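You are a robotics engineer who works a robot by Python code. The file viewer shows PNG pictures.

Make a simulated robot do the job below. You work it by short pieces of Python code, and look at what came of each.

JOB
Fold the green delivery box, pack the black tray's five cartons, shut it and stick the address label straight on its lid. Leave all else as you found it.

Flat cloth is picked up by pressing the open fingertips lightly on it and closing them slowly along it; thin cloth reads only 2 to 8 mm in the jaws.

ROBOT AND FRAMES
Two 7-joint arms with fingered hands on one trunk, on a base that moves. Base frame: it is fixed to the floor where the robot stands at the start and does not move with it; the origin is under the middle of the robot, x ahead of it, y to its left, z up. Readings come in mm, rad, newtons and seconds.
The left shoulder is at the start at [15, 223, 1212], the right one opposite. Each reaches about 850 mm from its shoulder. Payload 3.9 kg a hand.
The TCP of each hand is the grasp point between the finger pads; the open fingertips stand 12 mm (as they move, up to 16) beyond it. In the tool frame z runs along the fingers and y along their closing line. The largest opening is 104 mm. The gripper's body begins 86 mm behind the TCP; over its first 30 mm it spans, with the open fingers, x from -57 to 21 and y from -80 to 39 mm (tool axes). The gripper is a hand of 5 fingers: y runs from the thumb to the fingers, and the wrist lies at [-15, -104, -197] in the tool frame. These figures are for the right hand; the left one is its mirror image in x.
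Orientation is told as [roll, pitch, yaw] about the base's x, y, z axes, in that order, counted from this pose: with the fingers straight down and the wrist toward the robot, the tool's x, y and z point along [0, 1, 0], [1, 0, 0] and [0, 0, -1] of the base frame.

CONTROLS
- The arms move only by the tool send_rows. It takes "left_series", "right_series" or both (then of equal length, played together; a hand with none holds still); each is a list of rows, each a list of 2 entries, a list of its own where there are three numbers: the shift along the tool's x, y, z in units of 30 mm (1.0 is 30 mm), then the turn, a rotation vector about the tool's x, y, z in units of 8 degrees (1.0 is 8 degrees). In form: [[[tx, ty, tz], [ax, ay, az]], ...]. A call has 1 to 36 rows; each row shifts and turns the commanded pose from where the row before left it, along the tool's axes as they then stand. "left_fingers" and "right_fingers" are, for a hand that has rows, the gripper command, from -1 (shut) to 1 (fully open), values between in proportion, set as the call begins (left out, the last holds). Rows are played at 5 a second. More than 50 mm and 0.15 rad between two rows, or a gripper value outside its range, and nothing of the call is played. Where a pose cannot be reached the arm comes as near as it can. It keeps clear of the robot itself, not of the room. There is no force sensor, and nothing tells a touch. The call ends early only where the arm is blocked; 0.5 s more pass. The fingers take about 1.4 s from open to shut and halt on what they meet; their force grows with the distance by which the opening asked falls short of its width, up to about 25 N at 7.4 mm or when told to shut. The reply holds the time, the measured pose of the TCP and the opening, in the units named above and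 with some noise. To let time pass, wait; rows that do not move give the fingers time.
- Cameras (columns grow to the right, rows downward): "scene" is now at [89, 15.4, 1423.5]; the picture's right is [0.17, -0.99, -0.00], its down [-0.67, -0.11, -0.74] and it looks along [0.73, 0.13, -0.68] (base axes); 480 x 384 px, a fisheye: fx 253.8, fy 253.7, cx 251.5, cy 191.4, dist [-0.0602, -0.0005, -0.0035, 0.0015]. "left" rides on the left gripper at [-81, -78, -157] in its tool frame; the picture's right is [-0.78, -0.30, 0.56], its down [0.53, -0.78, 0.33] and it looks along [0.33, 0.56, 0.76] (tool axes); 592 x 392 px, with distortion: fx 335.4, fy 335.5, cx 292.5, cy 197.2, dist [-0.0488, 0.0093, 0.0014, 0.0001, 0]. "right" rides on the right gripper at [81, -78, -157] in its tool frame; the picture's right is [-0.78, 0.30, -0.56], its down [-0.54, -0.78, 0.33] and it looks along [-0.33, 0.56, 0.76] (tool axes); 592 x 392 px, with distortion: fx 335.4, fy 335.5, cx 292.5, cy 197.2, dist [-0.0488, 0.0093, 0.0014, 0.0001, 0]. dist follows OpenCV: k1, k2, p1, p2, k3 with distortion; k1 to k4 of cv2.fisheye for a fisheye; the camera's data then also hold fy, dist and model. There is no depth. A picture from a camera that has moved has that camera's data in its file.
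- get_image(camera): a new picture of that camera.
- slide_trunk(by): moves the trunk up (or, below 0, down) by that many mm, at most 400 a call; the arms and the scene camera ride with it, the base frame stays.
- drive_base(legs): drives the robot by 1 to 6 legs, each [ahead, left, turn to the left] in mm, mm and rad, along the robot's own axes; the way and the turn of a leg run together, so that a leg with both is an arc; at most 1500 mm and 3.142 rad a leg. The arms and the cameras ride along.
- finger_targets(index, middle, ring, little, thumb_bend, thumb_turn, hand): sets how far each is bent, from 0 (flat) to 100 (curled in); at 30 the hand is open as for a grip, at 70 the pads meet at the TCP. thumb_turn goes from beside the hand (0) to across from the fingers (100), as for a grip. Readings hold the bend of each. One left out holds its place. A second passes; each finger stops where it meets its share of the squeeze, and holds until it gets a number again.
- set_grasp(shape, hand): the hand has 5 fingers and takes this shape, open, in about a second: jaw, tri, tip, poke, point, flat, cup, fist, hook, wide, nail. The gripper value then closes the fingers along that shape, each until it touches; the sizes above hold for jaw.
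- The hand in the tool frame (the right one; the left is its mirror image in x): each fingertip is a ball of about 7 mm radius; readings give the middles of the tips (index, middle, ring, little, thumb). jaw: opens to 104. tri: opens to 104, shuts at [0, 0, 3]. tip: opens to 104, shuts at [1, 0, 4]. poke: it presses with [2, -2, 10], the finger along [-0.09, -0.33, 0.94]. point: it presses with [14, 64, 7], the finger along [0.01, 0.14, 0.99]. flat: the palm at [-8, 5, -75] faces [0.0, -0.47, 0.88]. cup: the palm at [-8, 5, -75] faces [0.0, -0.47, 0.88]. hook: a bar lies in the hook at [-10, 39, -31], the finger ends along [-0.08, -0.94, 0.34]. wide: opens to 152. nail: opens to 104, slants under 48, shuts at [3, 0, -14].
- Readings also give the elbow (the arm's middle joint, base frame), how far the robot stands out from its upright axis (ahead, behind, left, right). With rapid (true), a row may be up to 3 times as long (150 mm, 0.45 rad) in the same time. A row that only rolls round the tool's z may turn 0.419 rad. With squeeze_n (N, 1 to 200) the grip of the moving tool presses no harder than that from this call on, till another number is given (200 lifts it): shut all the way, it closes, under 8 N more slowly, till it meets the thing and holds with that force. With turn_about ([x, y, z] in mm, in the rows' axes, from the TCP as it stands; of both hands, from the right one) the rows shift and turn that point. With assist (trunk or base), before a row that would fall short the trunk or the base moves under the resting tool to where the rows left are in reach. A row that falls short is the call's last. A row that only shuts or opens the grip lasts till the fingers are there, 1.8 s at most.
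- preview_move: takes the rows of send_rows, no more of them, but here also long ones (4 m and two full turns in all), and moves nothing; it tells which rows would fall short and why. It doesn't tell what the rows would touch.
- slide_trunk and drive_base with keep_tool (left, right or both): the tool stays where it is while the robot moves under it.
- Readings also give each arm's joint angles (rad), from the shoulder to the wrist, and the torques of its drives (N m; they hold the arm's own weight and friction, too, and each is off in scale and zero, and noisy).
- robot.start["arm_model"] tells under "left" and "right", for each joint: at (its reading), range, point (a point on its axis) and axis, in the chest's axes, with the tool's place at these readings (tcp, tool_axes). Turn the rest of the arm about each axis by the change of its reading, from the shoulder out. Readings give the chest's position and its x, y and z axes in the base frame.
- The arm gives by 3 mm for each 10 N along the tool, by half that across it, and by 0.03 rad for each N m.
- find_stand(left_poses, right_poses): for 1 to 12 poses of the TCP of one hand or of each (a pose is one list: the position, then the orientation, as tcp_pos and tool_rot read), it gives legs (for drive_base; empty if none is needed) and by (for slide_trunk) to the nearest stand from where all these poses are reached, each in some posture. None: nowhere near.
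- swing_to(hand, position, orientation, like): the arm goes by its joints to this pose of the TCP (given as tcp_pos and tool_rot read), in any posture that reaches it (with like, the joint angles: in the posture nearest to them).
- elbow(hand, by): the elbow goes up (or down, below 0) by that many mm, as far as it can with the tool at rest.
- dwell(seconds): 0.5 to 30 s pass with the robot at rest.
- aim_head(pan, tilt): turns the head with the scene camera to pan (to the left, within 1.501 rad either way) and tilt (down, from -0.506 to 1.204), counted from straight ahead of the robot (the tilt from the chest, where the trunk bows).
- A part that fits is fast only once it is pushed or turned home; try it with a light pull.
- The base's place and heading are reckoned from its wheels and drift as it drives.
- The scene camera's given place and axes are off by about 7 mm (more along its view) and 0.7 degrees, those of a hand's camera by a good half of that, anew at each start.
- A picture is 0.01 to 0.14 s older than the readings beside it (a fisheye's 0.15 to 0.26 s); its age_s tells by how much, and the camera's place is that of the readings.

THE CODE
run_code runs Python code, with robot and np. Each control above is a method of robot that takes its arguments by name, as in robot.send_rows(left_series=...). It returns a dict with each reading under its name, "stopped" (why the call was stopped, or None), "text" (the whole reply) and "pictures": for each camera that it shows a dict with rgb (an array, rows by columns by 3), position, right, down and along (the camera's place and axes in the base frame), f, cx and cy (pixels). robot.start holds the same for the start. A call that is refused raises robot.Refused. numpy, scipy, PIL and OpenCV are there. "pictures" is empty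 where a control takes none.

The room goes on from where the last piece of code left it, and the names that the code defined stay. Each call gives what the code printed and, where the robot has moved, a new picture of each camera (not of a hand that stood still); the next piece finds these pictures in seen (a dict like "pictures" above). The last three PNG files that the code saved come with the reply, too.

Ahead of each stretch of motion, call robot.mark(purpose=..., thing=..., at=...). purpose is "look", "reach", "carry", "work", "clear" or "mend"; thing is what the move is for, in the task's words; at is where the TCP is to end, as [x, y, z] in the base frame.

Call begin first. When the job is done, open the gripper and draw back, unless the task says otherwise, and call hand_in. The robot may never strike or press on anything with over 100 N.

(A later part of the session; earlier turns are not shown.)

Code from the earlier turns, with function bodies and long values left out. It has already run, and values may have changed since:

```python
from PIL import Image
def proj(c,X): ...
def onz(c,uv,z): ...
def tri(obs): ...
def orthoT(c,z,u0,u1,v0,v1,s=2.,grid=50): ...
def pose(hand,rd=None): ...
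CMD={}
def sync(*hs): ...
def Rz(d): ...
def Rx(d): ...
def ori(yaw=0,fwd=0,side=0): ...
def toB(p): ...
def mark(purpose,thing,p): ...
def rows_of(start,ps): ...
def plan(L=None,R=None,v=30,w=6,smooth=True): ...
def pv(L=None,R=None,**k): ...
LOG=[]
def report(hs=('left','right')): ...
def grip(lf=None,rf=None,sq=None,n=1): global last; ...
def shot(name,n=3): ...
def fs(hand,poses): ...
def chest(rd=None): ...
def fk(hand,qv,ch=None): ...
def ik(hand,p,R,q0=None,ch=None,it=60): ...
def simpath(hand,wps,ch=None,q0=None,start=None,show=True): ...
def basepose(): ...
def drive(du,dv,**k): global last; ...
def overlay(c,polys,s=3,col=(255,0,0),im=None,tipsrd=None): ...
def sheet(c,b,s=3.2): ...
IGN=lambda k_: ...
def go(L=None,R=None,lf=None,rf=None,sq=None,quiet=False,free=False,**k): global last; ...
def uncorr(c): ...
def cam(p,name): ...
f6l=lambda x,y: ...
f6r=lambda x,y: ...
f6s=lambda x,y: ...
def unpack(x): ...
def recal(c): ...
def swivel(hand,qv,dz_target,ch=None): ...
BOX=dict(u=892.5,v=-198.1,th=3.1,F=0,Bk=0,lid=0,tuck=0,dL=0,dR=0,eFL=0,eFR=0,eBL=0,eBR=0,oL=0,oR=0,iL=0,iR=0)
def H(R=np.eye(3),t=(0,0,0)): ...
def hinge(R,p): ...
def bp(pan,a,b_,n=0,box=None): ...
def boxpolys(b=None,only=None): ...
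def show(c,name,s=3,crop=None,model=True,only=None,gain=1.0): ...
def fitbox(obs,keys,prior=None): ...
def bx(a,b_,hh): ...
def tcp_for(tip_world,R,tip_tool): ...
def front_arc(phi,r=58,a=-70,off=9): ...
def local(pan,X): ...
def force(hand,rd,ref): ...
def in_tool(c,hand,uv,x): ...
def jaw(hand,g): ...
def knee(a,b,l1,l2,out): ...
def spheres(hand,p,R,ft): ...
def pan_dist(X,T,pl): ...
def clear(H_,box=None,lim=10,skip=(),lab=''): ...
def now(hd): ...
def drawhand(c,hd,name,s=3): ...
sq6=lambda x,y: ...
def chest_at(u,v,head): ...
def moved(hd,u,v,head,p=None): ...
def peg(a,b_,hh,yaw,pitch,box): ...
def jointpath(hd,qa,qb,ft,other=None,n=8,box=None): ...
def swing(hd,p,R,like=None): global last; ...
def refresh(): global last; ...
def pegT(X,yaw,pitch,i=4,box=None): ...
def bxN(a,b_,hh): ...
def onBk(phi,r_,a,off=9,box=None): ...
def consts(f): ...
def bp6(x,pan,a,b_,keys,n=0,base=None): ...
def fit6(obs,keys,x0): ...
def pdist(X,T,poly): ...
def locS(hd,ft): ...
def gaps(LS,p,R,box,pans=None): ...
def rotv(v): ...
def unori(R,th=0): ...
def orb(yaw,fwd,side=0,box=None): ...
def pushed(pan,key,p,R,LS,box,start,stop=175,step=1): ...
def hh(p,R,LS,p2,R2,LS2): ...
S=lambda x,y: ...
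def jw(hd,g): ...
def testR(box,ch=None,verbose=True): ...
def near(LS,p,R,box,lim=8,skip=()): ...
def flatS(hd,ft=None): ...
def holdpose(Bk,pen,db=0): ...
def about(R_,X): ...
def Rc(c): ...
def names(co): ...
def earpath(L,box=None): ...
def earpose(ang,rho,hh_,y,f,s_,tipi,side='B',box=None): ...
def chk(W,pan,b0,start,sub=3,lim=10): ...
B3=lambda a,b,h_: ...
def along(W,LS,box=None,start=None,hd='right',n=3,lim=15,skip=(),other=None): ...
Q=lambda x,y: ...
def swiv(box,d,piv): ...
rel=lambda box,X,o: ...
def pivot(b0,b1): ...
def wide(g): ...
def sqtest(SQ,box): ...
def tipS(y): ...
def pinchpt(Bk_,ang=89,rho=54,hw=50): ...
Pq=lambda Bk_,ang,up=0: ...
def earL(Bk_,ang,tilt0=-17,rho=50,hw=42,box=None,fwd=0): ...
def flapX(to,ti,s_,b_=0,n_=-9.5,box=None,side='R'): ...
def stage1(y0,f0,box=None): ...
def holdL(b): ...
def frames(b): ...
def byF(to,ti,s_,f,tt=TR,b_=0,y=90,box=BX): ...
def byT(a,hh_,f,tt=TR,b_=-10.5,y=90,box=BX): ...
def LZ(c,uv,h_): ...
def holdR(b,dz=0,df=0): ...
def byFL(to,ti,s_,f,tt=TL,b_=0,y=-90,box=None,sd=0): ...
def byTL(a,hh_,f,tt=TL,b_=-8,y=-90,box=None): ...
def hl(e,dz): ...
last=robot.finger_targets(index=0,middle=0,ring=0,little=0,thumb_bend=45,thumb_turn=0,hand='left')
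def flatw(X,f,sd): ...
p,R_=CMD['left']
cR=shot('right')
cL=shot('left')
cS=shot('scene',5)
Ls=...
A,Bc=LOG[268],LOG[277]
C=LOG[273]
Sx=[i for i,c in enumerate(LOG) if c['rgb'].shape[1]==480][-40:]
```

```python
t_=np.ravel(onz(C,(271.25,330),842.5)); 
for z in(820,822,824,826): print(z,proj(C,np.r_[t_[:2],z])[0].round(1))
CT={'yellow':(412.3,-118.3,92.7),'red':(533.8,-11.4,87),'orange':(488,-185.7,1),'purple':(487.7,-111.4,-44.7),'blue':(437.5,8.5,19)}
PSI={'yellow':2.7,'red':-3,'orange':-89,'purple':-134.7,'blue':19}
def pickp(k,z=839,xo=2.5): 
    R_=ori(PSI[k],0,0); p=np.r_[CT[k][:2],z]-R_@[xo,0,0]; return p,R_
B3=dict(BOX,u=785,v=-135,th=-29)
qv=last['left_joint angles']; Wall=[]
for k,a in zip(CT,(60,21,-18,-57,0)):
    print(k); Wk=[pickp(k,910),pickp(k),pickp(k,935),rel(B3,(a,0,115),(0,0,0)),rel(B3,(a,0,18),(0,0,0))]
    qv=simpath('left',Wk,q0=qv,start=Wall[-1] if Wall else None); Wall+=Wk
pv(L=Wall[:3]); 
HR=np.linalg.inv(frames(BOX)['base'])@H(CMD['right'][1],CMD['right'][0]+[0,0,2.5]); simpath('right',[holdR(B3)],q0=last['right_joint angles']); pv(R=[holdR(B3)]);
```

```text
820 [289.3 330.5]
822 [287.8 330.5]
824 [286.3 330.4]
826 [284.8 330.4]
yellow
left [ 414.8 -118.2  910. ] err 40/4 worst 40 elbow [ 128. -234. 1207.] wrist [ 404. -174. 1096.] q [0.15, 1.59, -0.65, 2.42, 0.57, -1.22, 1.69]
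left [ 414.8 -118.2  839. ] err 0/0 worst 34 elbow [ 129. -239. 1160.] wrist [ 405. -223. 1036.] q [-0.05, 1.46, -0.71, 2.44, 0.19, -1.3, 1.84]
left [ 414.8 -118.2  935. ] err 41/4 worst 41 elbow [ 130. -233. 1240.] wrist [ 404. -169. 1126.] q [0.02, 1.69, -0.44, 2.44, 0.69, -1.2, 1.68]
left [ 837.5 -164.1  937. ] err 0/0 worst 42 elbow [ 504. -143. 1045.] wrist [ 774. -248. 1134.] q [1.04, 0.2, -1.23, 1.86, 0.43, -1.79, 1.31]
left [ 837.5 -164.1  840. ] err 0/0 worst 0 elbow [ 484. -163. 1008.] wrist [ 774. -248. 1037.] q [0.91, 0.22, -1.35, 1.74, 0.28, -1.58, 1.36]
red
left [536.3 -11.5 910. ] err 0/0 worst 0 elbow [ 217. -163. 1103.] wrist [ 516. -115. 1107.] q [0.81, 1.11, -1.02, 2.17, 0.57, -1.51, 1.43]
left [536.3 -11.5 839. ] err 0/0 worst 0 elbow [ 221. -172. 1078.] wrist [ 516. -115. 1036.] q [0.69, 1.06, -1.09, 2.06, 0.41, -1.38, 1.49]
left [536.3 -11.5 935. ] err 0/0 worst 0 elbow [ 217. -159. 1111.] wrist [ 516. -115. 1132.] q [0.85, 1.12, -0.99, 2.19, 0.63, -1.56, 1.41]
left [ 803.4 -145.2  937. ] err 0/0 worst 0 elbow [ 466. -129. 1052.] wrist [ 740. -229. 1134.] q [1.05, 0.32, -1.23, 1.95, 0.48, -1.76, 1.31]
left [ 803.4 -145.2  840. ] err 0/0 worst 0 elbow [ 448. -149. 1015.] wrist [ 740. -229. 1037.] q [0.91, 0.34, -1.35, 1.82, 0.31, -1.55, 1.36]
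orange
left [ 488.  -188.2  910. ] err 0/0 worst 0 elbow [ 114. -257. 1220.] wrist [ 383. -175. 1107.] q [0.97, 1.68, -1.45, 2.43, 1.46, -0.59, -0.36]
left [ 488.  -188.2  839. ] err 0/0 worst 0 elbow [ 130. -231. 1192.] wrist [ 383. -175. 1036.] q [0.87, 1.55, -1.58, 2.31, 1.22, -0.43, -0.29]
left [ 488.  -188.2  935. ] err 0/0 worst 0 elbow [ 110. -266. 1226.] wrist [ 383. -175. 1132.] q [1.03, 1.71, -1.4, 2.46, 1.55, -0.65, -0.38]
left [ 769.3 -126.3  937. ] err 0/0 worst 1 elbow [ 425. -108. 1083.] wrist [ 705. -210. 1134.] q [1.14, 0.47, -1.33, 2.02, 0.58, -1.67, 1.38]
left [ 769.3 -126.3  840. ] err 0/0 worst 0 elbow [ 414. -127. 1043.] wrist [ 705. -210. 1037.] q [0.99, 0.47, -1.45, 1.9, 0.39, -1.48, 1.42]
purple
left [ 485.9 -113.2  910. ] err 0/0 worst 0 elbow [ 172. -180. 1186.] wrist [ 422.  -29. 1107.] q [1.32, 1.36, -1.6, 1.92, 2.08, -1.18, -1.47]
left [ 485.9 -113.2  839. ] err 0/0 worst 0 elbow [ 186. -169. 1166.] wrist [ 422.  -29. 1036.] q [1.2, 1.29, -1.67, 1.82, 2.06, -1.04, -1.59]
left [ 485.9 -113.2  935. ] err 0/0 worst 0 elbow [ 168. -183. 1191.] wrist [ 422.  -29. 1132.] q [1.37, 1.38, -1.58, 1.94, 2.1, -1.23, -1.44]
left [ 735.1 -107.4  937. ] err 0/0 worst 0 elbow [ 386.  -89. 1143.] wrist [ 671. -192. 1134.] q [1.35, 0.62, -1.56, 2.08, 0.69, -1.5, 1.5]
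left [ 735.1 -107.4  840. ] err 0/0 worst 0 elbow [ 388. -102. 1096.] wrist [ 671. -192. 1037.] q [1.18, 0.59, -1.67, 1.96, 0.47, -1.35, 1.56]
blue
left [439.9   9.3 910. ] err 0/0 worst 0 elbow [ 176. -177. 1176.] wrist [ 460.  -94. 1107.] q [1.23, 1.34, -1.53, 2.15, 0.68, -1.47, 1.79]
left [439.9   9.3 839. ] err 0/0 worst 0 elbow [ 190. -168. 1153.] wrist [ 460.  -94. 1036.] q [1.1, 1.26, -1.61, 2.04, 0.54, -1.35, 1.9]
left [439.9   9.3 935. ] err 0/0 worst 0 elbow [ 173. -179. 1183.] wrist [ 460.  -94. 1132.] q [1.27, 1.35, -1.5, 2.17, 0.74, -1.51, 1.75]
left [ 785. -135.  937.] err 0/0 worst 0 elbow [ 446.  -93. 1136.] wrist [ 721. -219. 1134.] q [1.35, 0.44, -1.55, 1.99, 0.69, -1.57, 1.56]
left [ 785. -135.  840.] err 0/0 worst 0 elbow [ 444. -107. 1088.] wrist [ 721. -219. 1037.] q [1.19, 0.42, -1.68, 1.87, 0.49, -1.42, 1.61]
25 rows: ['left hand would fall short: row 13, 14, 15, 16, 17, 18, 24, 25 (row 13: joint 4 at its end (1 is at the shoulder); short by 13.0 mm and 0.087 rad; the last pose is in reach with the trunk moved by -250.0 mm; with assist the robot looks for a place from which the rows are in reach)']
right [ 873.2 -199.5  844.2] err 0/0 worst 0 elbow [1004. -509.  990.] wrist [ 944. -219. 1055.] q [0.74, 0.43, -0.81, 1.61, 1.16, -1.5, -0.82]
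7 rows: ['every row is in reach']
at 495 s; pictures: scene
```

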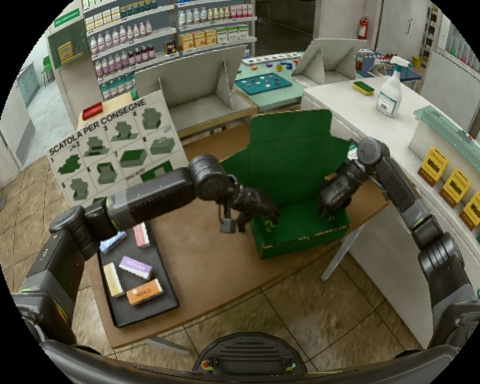

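```python
p,R_=CMD['left']; TLo=np.array(last['left_fingertips']); LLo=locS('left',TLo)
Wl=[(p+[0,0,70],R_),(bp('base',-200,-25,112),orb(-62,0,0)),(np.array([560,-125,900.]),ori(-40,0,0))]
along(Wl,LLo,hd='left',n=2,lim=25)
Bm=dict(BOX,u=880,v=-172,th=-20)
Wr=[(CMD['right'][0]+[0,0,2.5],CMD['right'][1]),holdR(Bm),holdR(dict(B3,th=-31))]
simpath('left',Wl,q0=last['left_joint angles']); pv(L=Wl,R=Wr)
mark('carry','green box',Wr[-1][0])
go(L=Wl,R=Wr,v=26,w=6)
BOX.update(u=B3['u'],v=B3['v'],th=B3['th'],iL=180)
cS=shot('scene'); cR=shot('right'); cL=shot('left')
show(cL,'l.png',2,gain=1.3); show(cS,'s.png',5,(120,90,380,310),gain=1.3); show(cR,'r.png',2,gain=1.5)
```

```text
* [-109.   -8.   40.] {'eBL': (22.2, 'Ttip'), 'eFL': (18.1, 'Ttip'), 'oL': (16.1, 'Ttip'), 'iL': (-3.2, 'Mtip')} 
  [-109.   -8.   75.] {'eBL': (24.2, 'Ttip'), 'eFL': (18.7, 'Ttip'), 'oL': (16.1, 'Ttip'), 'iL': (15.4, 'Mtip')} 
* [-109.   -8.  110.] {} 
  [-155.  -17.  111.] {'oL': (20.0, 'Itip'), 'iL': (23.6, 'Itip')} 
* [-200.  -25.  112.] {} 
  [-285.  -28.   95.] {} 
* [-371.  -31.   78.] {} 
left [ 818.8 -169.6  932. ] err 0/0 worst 0 elbow [ 430. -107. 1085.] wrist [ 728. -130. 1133.] q [1.14, 0.46, -1.24, 1.75, 1.27, -1.15, -0.13]
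left [ 726.5 -162.6  934. ] err 0/0 worst 0 elbow [ 327. -118. 1081.] wrist [ 621. -172. 1131.] q [1.02, 0.76, -1.2, 2.17, 0.92, -1.19, 0.5]
left [ 560. -125.  900.] err 0/0 worst 0 elbow [ 180. -187. 1124.] wrist [ 481. -195. 1097.] q [0.71, 1.26, -1.12, 2.44, 0.55, -1.17, 1.1]
15 rows: ['every row is in reach']
left at [ 559.1 -124.5  900.2] err [-0.9  0.5  0.2] rot err [-0.1 -0.1  0.4] w 45.7 elbow [ 179.8 -185.8 1119.5] tq [8.07, 7.9, 5.07, 2.28, -0.67, 0.27, 0.05]
right at [ 868.7 -204.1  844.6] err [-2.2 -1.5  0.4] rot err [-0.   0.3 -0. ] w 8.3 elbow [1002.7 -515.6  986.8] tq [19.41, 1.29, 7.11, 4.95, 0.5, 0.19, -0.04]
at 499 s; pictures: scene, right, left, l.png, s.png, r.png
```

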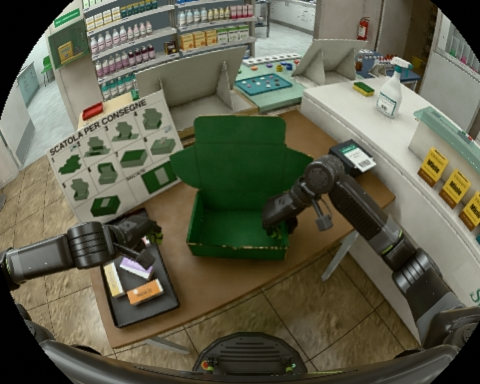

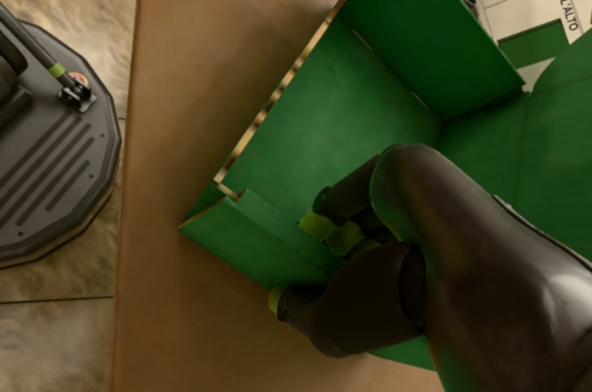

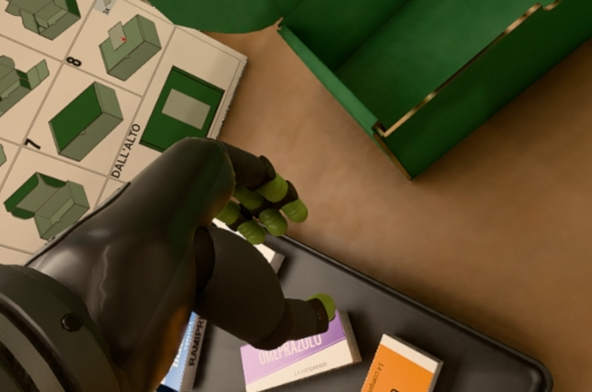

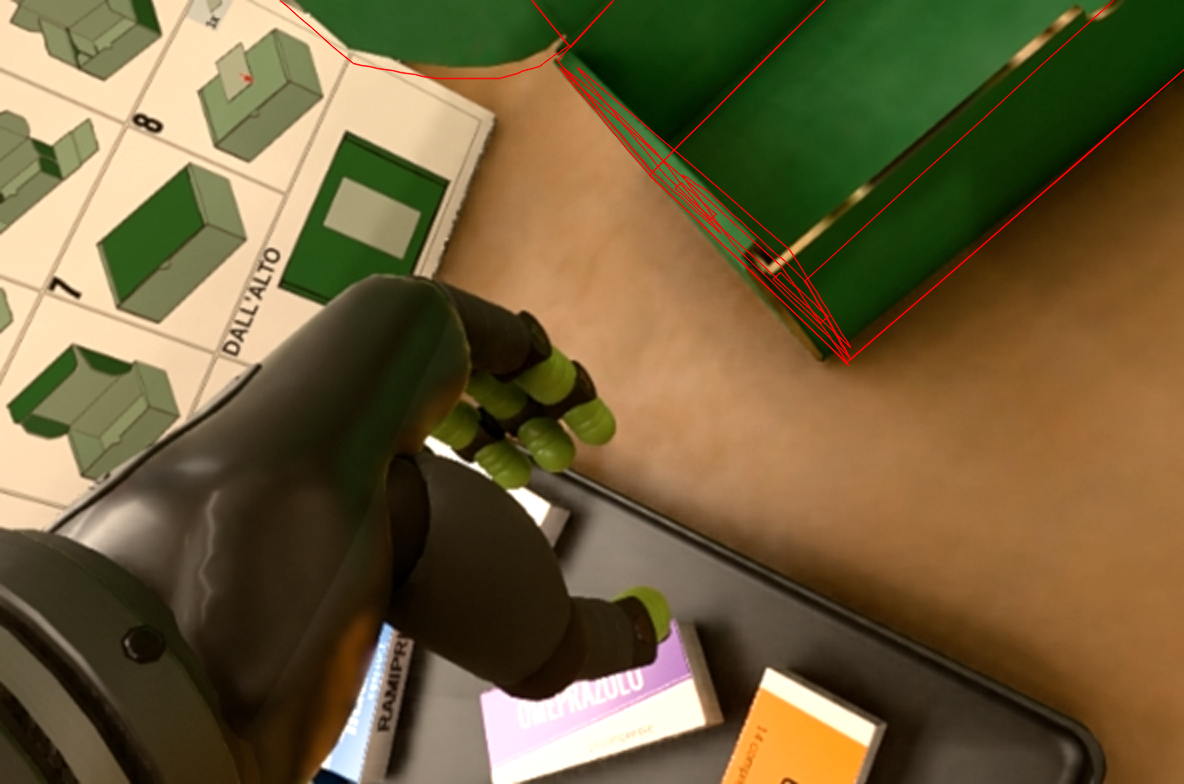

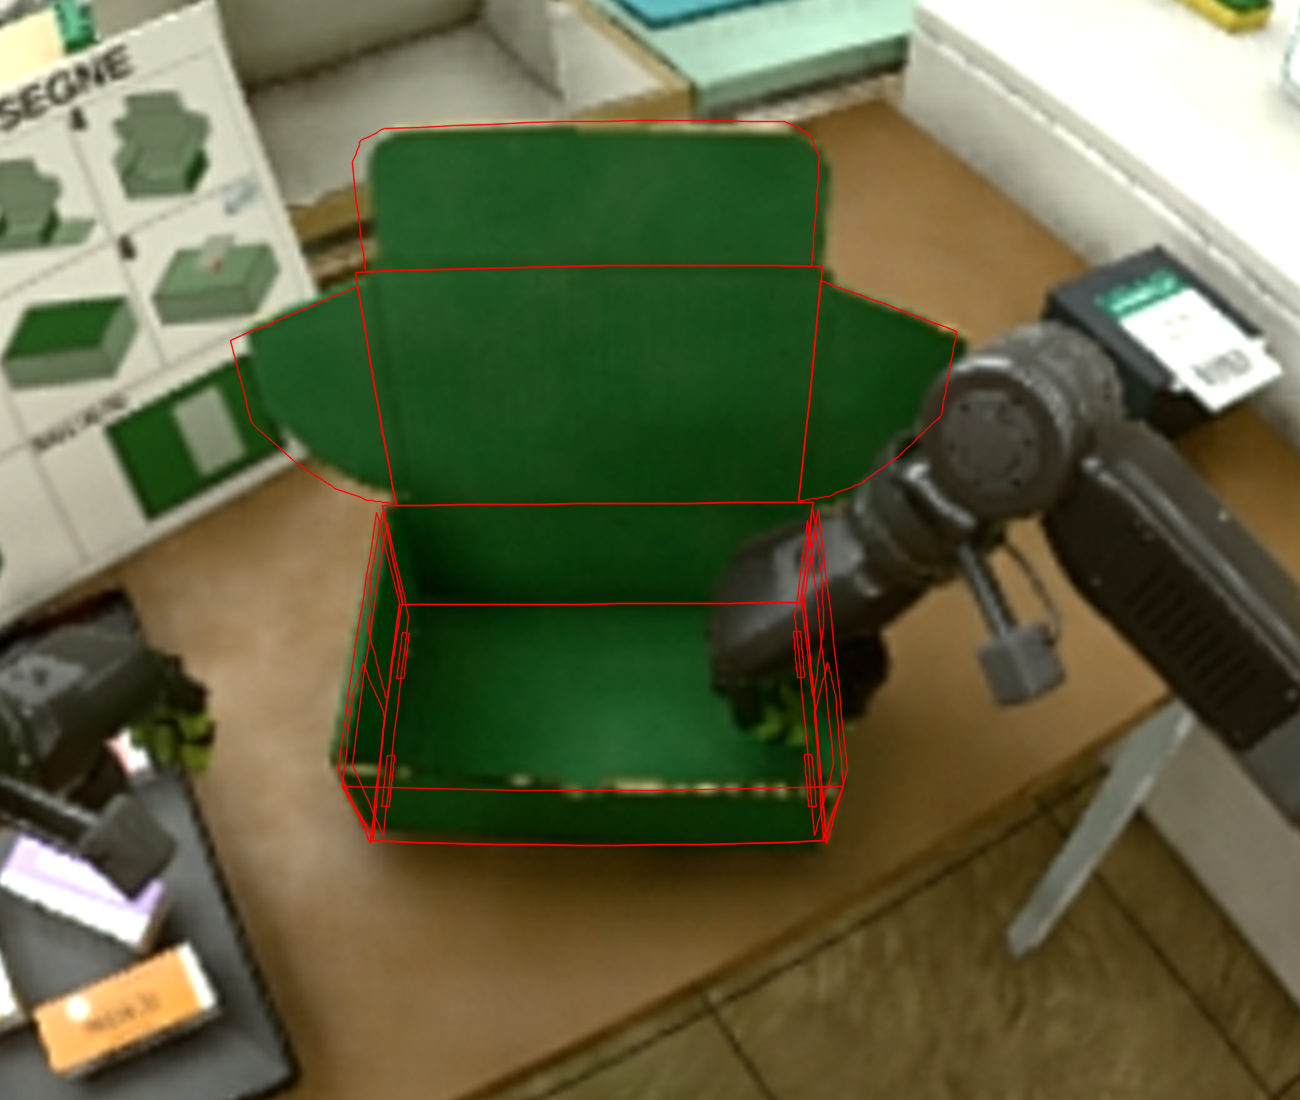

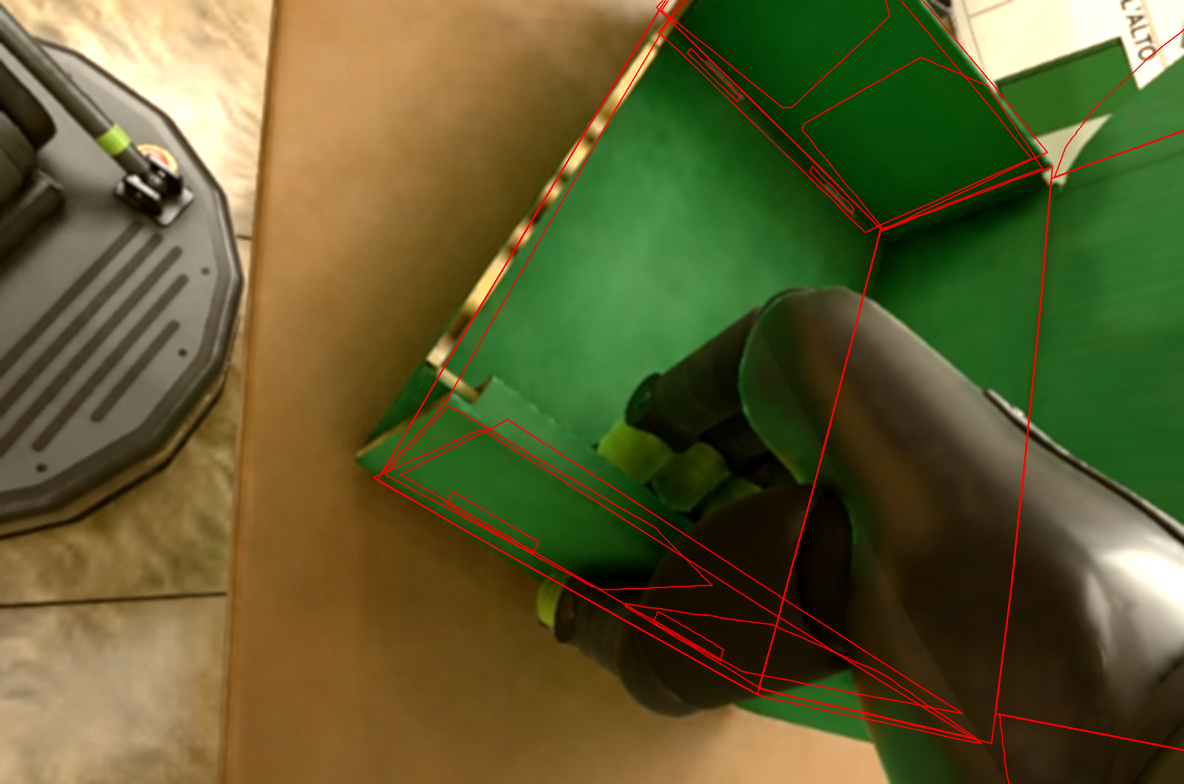

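```python
p,R_=CMD['right']; R2=R_@Rx(-5)
mark('clear','right side wall of the green box',p+[0,0,70])
go(R=[(p+[0,0,2],R_),(p+[0,0,10]+frames(BOX)['base'][:3,0]*5,R2)],rf=-0.42,v=3,w=2); print(last['right_fingertips'])
cR=shot('right'); show(cR,'r0.png',2,gain=1.5,model=False)
last=robot.slide_trunk(by=62); print(last['stopped']); sync(); report()
cS=shot('scene'); cR=shot('right'); cL=shot('left')
show(cS,'s.png',5,(120,90,380,310),gain=1.3,model=False); show(cR,'r.png',2,gain=1.5,model=False)
```

```text
right at [ 874.  -206.   854.7] err [-1.3 -1.   0.5] rot err [ 0.1  0.  -0.1] w 42.9 elbow [1010.1 -526.1  987.3] tq [18.72, 1.21, 6.79, 4.55, 0.58, 0.24, 0.01]
[[6.0, 27.5, 4.1], [-12.1, 28.0, 3.9], [-28.0, 28.8, 0.1], [-43.3, 31.9, -12.3], [-0.1, -30.5, 3.4]]
None
left at [ 560.2 -123.6  960. ] err [0. 0. 0.] rot err [0. 0. 0.] w 45.7 elbow [ 179.8 -210.4 1142.9] tq [7.6, 9.9, 5.12, 2.68, -0.53, 0.32, 0.06]
right at [ 873.  -206.1  916.3] err [0. 0. 0.] rot err [0. 0. 0.] w 43.8 elbow [1011.7 -525.7 1057.9] tq [19.68, 1.68, 7.4, 4.7, 0.7, 0.19, 0.03]
at 502 s; pictures: scene, right, left, r0.png, s.png, r.png
```

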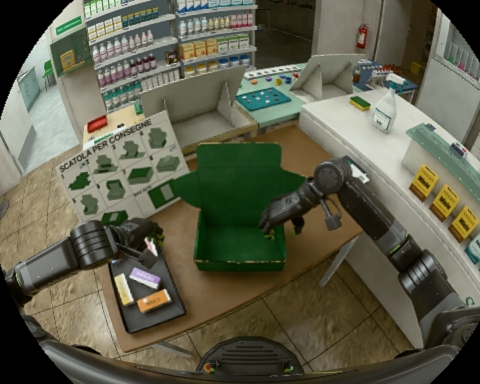

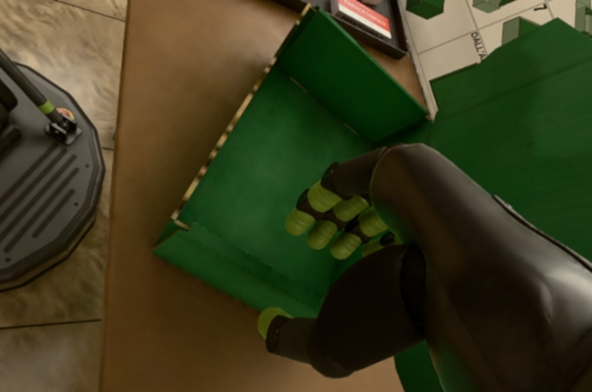

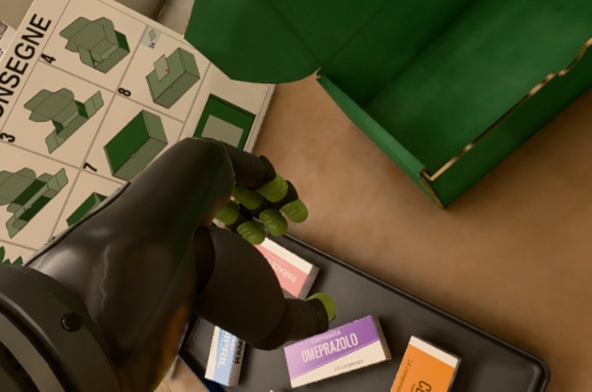

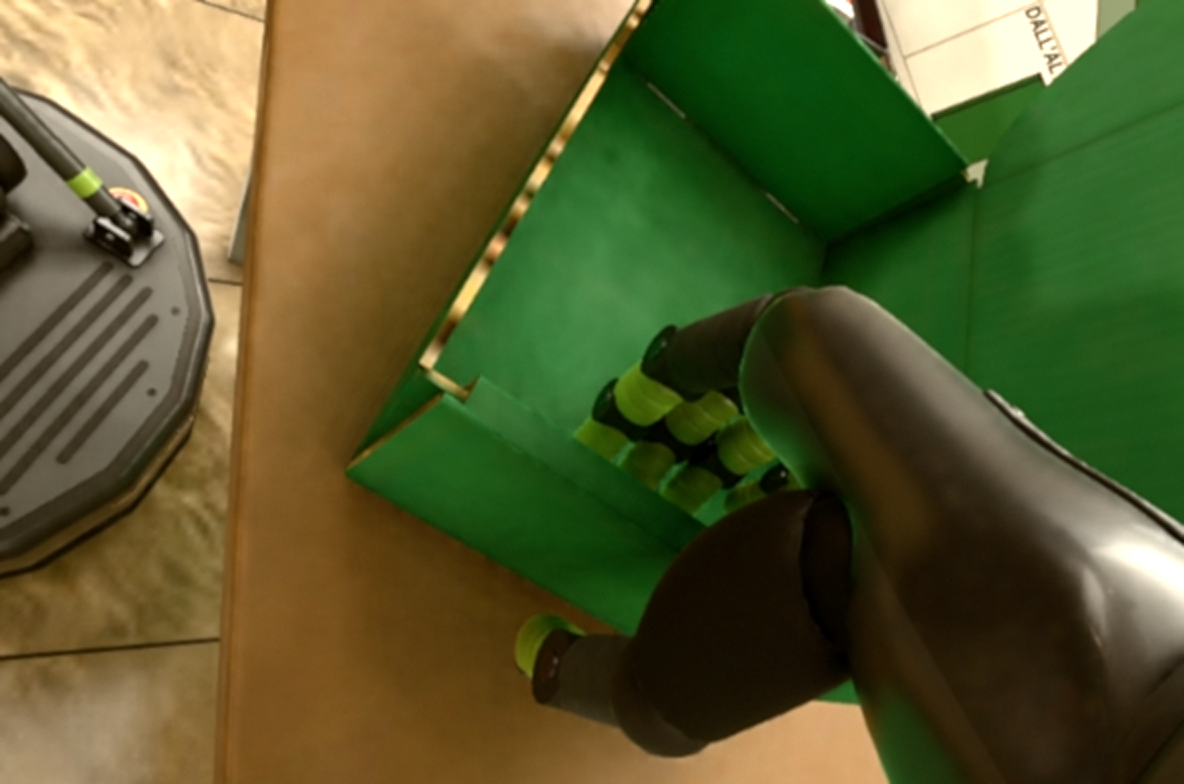

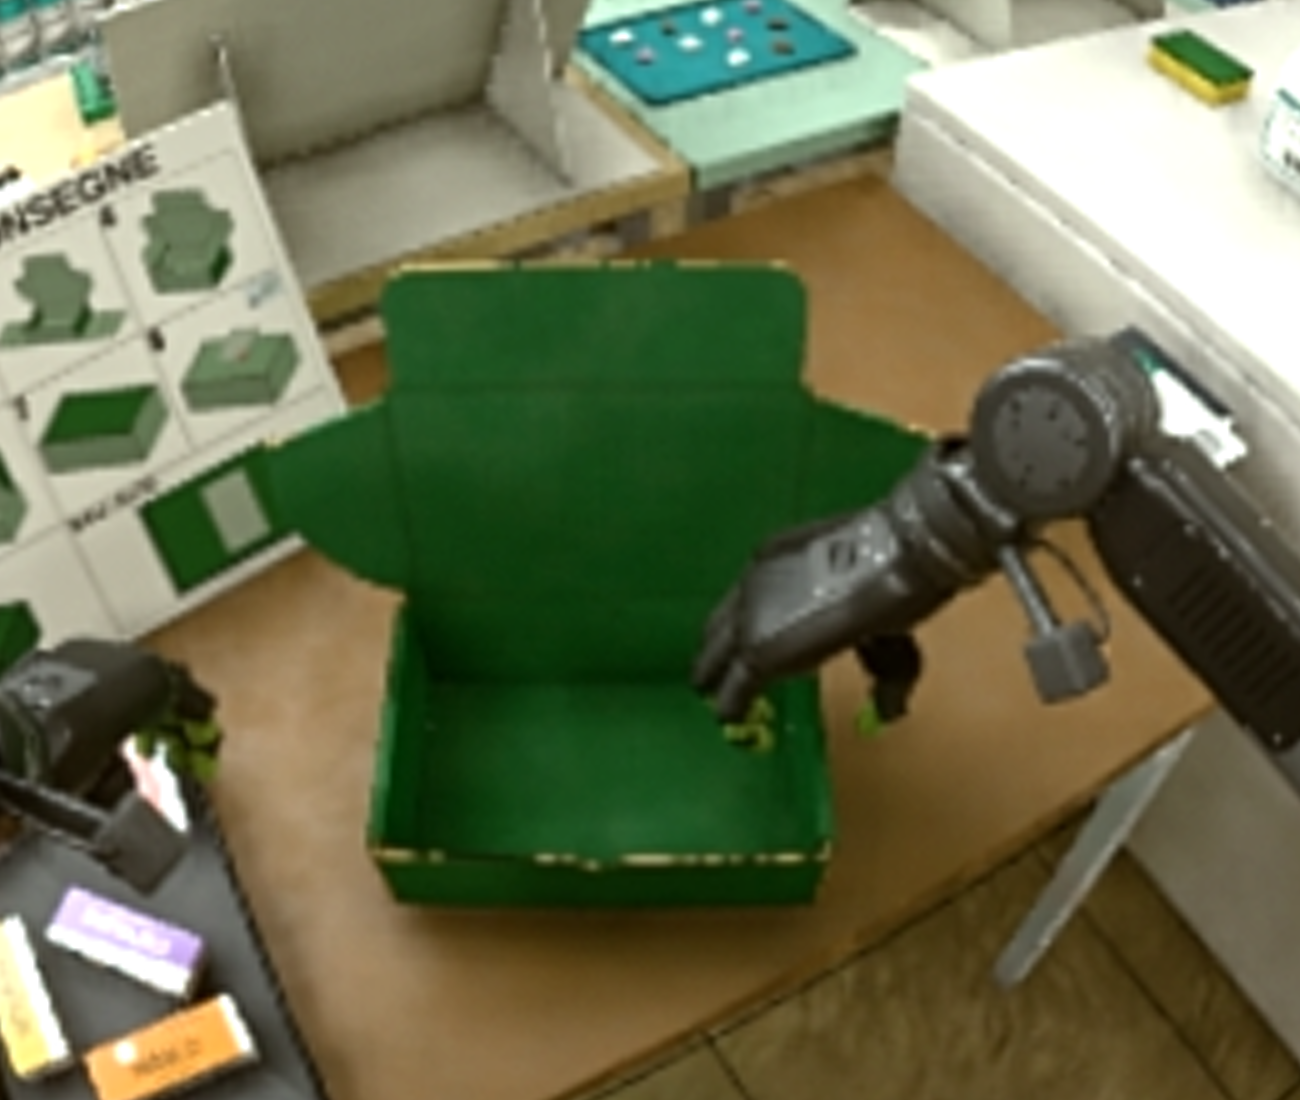

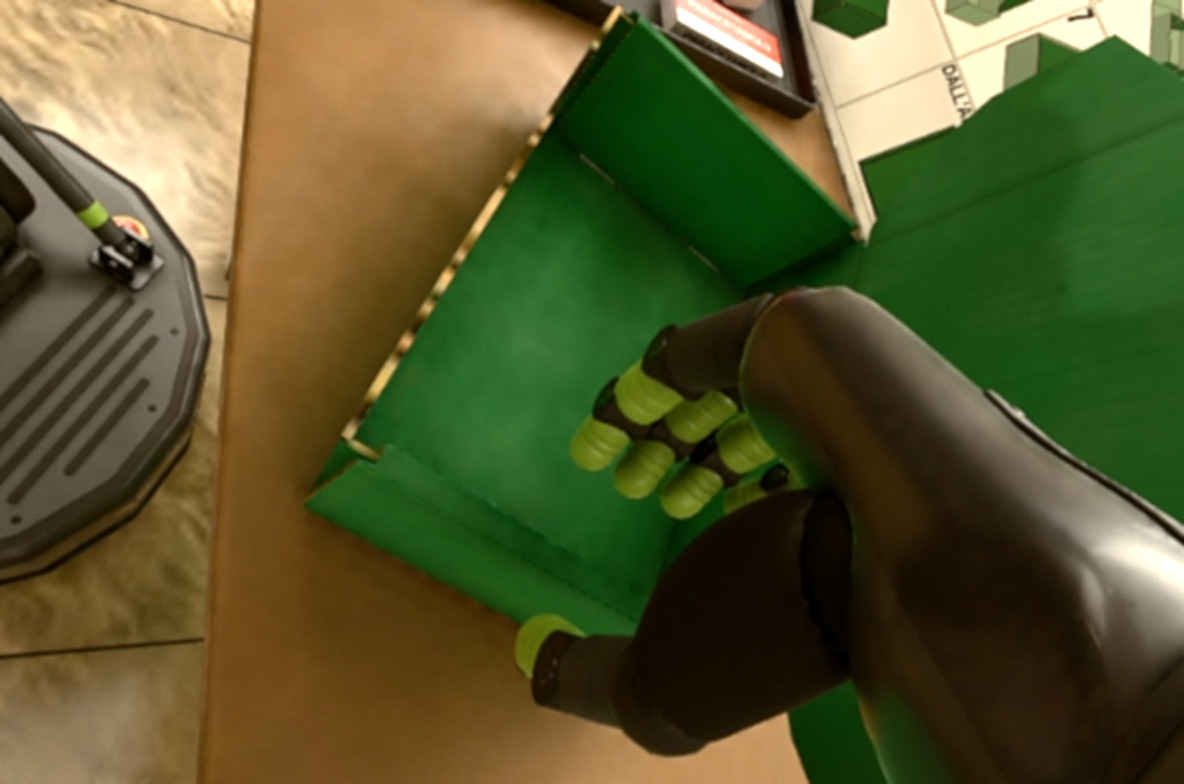

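```python
fitbox([(cL,'oL',-116.5,-77.4,(444,208.5)),(cL,'Bk',-114.5,153,(317,75)),(cL,'F',-114.5,-152,(430,180)),(cR,'oR',116.5,-77.4,Q(306,503)),(cR,'F',114.5,-152,Q(343,436)),(cR,'F',-114.5,-152,Q(618,8)),(cS,'base',-116.5,-76,S(395,903)),(cS,'base',116.5,-76,S(815,904)),
 (cS,'lid',-106.8,303,S(386,388)),(cS,'lid',106.8,303,S(806,384)),(cS,'dL',-174,270.4,S(262,445)),(cS,'dR',174,270.4,S(937,436)),(cR,'dL',-174,270.4,Q(1114,36))],['u','v','th','Bk','F','lid','dL','dR'])
show(cL,'l.png',5,(190,225,480,392),gain=1.2,model=False); cPrev=LOG[-6]; print(cPrev['position'],cL['position'])
```

```text
{'u': 784.7, 'v': -139.1, 'th': -29.2, 'Bk': 87.0, 'F': 83.8, 'lid': -4.3, 'dL': 6.4, 'dR': 0.2} res [-0.1 -0.3  0.6 -0.7  1.6  0.5  0.7 -1.8  0.6  0.3  0.6  0.2  0.1 -0.  -0.   0.1 -0.9 -0.4  1.4 -0.2  0.3  0.7 -0.   0.  -0.4  0.4]
[ 870.1 -302.4 1009.4] [ 570.9 -236.6 1126.6]
at 502 s; pictures: l.png
```

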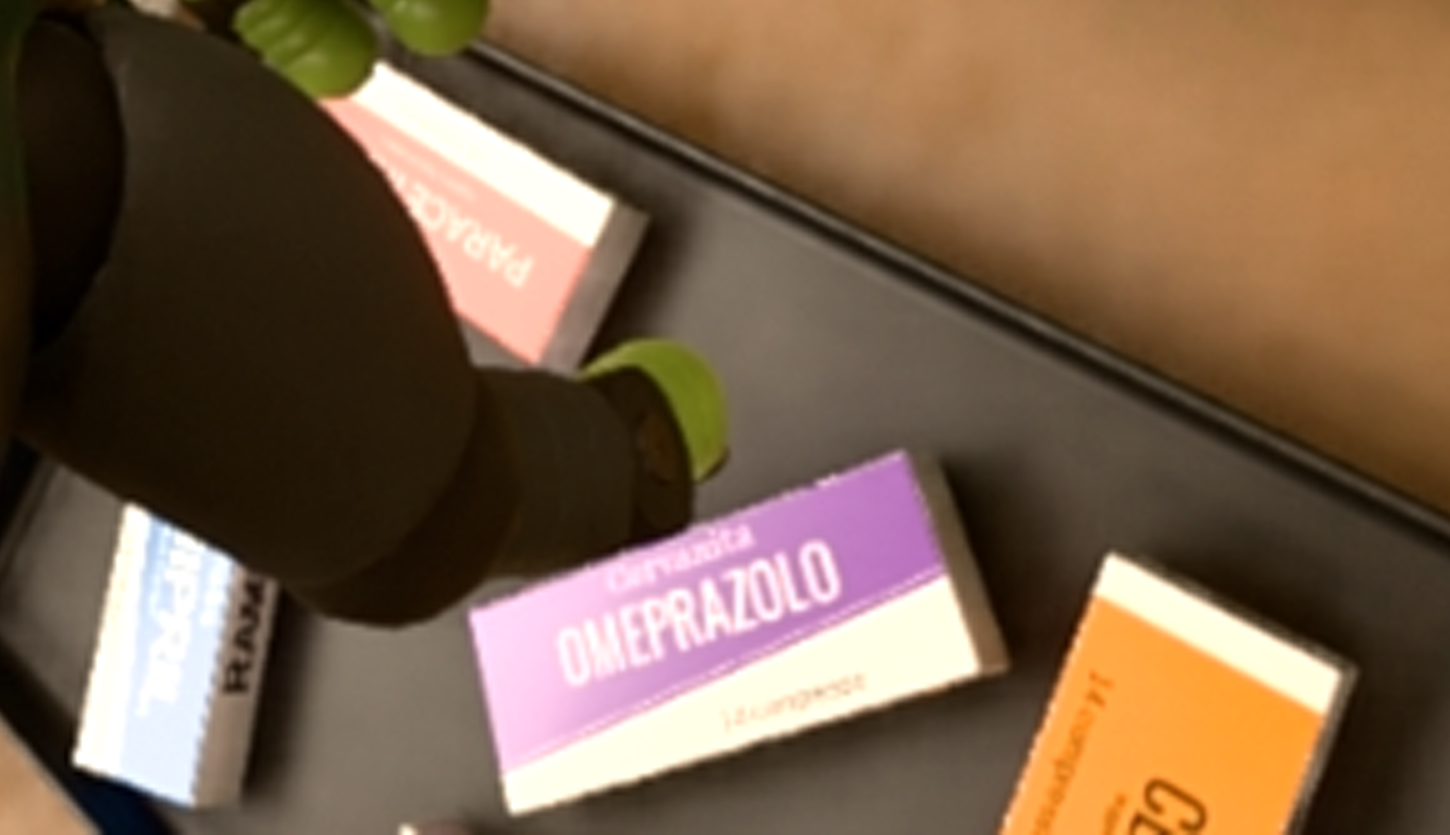

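```python
Z=lambda x,y:(190+x/5-0.4,225+y/5-0.4)
for nm,obs in(('or1',[(A,Q(741,406)),(Bc,Q(872,464)),(cL,Z(1109,553))]),('or2',[(A,Q(820,332)),(Bc,Q(987,357)),(cL,Z(1341,673))]),('pu1',[(A,Q(664,480)),(Bc,Q(757,572)),(cL,Z(904,450))]),('pu2',[(A,Q(762,484)),(Bc,Q(923,578)),(cL,Z(980,673))]),('red',[(C,(271.25-.4,330-.4)),(cL,Z(537,364))]),('red2',[(C,(150+414/4-.4,250+152/4-.4)),(cL,Z(613,198))])):
    print(nm,tri(obs))
for nm,t,b_ in(('red',(613,198),(650,215)),('purple',(980,673),(1008,670)),('blue',(190,808),(240,801))):
    X=np.ravel(onz(cL,Z(*t),842)); zs=np.arange(815,840,.5); e=[np.linalg.norm(proj(cL,np.r_[X[:2],z])[0]-Z(*b_)) for z in zs]; print(nm,X.round(1),'bottom',zs[np.argmin(e)],min(e))
for nm,t in(('blue',(75,762)),('purple',(470,613)),('purple',(513,814)),('red',(380,62))): print(nm,np.ravel(onz(cL,Z(*t),842)).round(1))
```

```text
or1 (array([ 535.4, -167.5,  840. ]), [array([ 0.4, -0. ]), array([-0.4, -0.2]), array([-0.2, -0.1])])
or2 (array([ 535.8, -203.1,  839.9]), [array([ 0.6, -0.4]), array([-0.7,  0.2]), array([-0.4, -0. ])])
pu1 (array([ 534.3, -130.9,  840.3]), [array([ 0.6, -0.2]), array([-0.6, -0.1]), array([-0.3, -0.1])])
pu2 (array([ 509.2, -156.4,  841.2]), [array([ 0.7, -0.3]), array([-0.3, -0.1]), array([-0.5, -0.3])])
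red (array([514.6, -55.8, 839.2]), [array([ 0.8, -0.5]), array([-0.6, -0.3])])
red2 (array([550.3, -57.1, 839.3]), [array([ 0.3, -0.2]), array([-0.3, -0.1])])
red [550.5 -59.1 842. ] bottom 826.5 0.7965234816321106
purple [ 509.3 -157.   842. ] bottom 828.0 0.2349522916068323
blue [401.6 -24.8 842. ] bottom 827.0 0.07145840361507615
blue [390.4   8.5 842. ]
purple [468.3 -66.7 842. ]
purple [443.8 -91.6 842. ]
red [554.3  10.7 842. ]
at 502 s; pictures: none, as the robot has not moved
```

```python
CT={'yellow':(412.5,-118,92.7),'red':(534.7,-9.5,87.3),'orange':(488.6,-186,1),'purple':(488.5,-110.9,-44.7),'blue':(439.3,8.5,18.6)}
PSI={'yellow':2.7,'red':-2.7,'orange':-89,'purple':-134.7,'blue':18.6}
wh=pickp('yellow',878)
for sd in(-25,25): print(sd,local('base',bp('base',215,20,170)+orb(120,0,sd)@[-15,-104,-197]).round())
sdR=[sd for sd in(-25,25) if local('base',bp('base',215,20,170)+orb(120,0,sd)@[-15,-104,-197])[1]<50][0]
Wr=[(CMD['right'][0]+[0,0,22],CMD['right'][1]),rel(BOX,(225,10,160),(115,0,sdR))]
simpath('right',Wr,q0=last['right_joint angles'])
mark('reach','yellow carton',wh[0])
last=robot.set_grasp(shape='tri',hand='left'); print(last['left_fingertips'])
Wl=[(np.array([500,-120,925.]),ori(-20,0,0)),wh]; pv(L=Wl,R=Wr)
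go(L=Wl,R=Wr,v=28,w=6); print(last['left_fingertips'])
cL=shot('left'); cS=shot('scene')
def cpoly(k,z=840):
    u,v,a=CT[k]; return [np.r_[np.array([u,v])+Rz(a)[:2,:2]@d,z] for d in((47,17.5),(47,-17.5),(-47,-17.5),(-47,17.5),(47,17.5))]
def showC(c,name,s=2,gain=1.2):
    c2=dict(c); c2['rgb']=np.clip(c['rgb']*gain,0,255).astype(np.uint8); Image.fromarray(overlay(c2,[cpoly(k) for k in CT],s)).save(name)
showC(cL,'l.png')
```

```text
-25 [340.  12. 355.]
25 [257. 156. 342.]
right [ 873.  -206.1  938.3] err 0/0 worst 0 elbow [1015. -524. 1063.] wrist [ 960. -236. 1142.] q [0.73, 0.49, -0.76, 1.68, 1.27, -1.47, -0.78]
right [ 986.  -240.2  982. ] err 0/0 worst 0 elbow [1060. -610. 1091.] wrist [1085. -318. 1167.] q [0.63, 0.79, -0.53, 1.7, 1.61, -1.43, -1.62]
[[-7.7, 56.7, 2.8], [8.7, 58.3, 3.9], [25.2, -7.8, -50.5], [36.4, -8.7, -55.9], [-0.2, -57.8, 1.6]]
11 rows: ['every row is in reach']
left at [ 415.3 -120.   880. ] err [ 0.3 -2.1  2. ] rot err [ 0.   0.2 -0.2] w 101.3 elbow [ 125.7 -248.  1197.3] tq [4.51, 11.44, 4.19, 2.33, -0.64, -0.34, -0.01]
right at [ 986.2 -242.2  983.8] err [ 0.3 -1.9  1.8] rot err [0.3 0.3 0.1] w 43.8 elbow [1061.  -614.5 1092.5] tq [17.47, 5.38, 7.39, 3.75, 0.76, 0.21, 0.04]
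[[-9.3, 58.3, 2.9], [8.6, 58.7, 4.5], [25.0, -7.3, -54.4], [36.8, -8.0, -62.2], [0.5, -59.6, 2.2]]
at 506 s; pictures: scene, right, left, l.png
```

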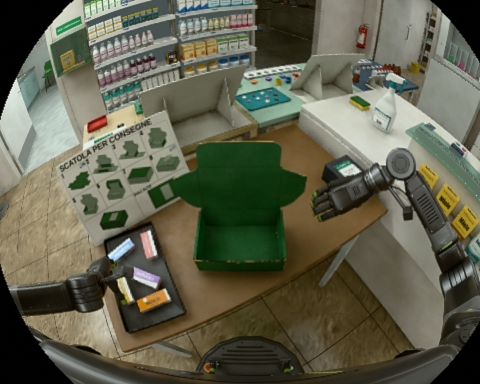

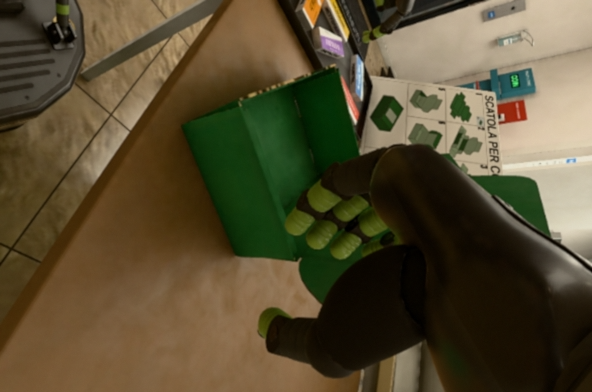

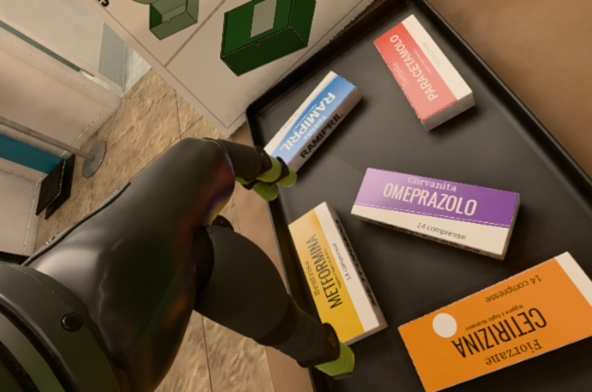

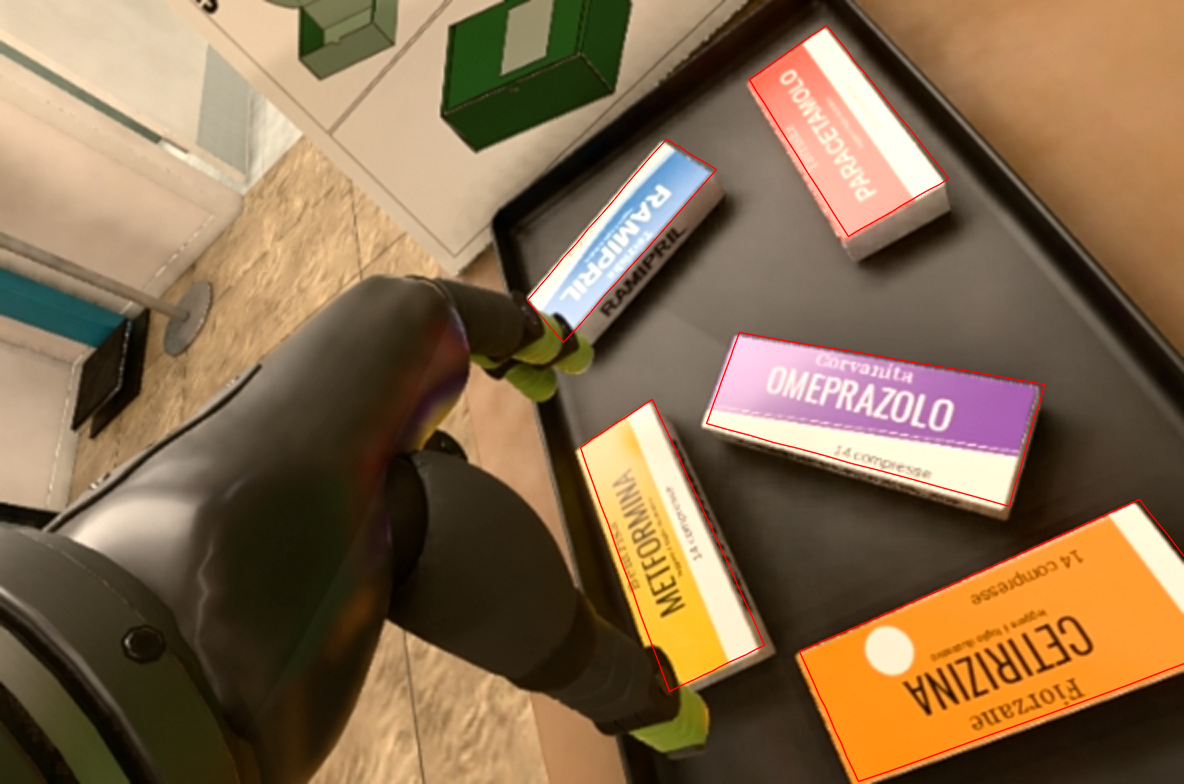

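```python
TT=np.array(last['left_fingertips']); LT=locS('left',TT)
def pickp(k,z=837,xo=0): 
    R_=ori(PSI[k],0,0); p=np.r_[CT[k][:2],z]-R_@[xo,0,0]; return p,R_
def carryW(k,a,b_=-1,hp=15):
    p,R_=pickp(k); ym=(PSI[k]-BOX['th'])*0.25
    return [(p+[0,0,30],R_,14),rel(BOX,(-195,-22,112),(ym,0,0)),rel(BOX,(a-22 if a>-40 else a-12,b_-4,114),(0,0,0)),rel(BOX,(a,b_,75),(0,0,0))+(22,),rel(BOX,(a,b_,hp),(0,0,0))+(14,)]
Wc=carryW('yellow',60); along([w_[:2] for w_ in Wc],LT,hd='left',start=pickp('yellow'),n=2,lim=16)
p,R_=pickp('yellow'); p=p+[0,1.2,0]
mark('reach','yellow carton',p)
go(L=[(p,R_)],v=14); e=pose('left')[0]-p
if abs(e[2])<3:
    grip(lf=-1,sq=12); print(last['left_fingertips'])
cL=shot('left'); showC(cL,'l.png')
```

```text
* [-335. -163.   15.] {'table': (5, 'Mtip'), 'tray': (-8, 'Td')} 
  [-335. -163.   30.] {'tray': (-6, 'Mtip')} 
* [-335. -163.   45.] {'tray': (10, 'Mtip')} 
  [-265.  -93.   78.] {} 
* [-195.  -22.  112.] {} 
  [-78. -14. 113.] {} 
* [ 38.  -5. 114.] {} 
  [49. -3. 94.] {} 
* [60. -1. 75.] {'F': (14.9, 'Ttip'), 'Bk': (14.2, 'Mtip'), 'lid': (15.4, 'Md')} 
  [60. -1. 45.] {'F': (11.7, 'Ttip'), 'Bk': (12.6, 'Mtip')} 
* [60. -1. 15.] {'base': (2.7, 'Mtip'), 'F': (8.4, 'Ttip'), 'Bk': (11.0, 'Mtip'), 'table': (5, 'Mtip')} 
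left at [ 412.7 -117.   836.8] err [ 0.2 -0.2 -0.2] rot err [ 0.1  0.2 -0.5] w 101.3 elbow [ 131.3 -256.3 1166.4] tq [3.61, 11.71, 4.0, 2.81, -0.8, -0.12, 0.03]
left at [ 412.8 -117.2  837. ] err [ 0.3 -0.4  0. ] rot err [ 0.1  0.2 -0.5] w 90.9 elbow [ 131.3 -256.3 1166.4] tq [4.08, 12.08, 4.08, 2.87, -0.7, -0.21, 0.0]
[[-9.5, 51.6, 4.3], [9.1, 51.5, 3.7], [25.0, -7.3, -54.4], [36.8, -8.0, -62.2], [0.2, -56.6, 1.6]]
at 508 s; pictures: scene, left, l.png
```

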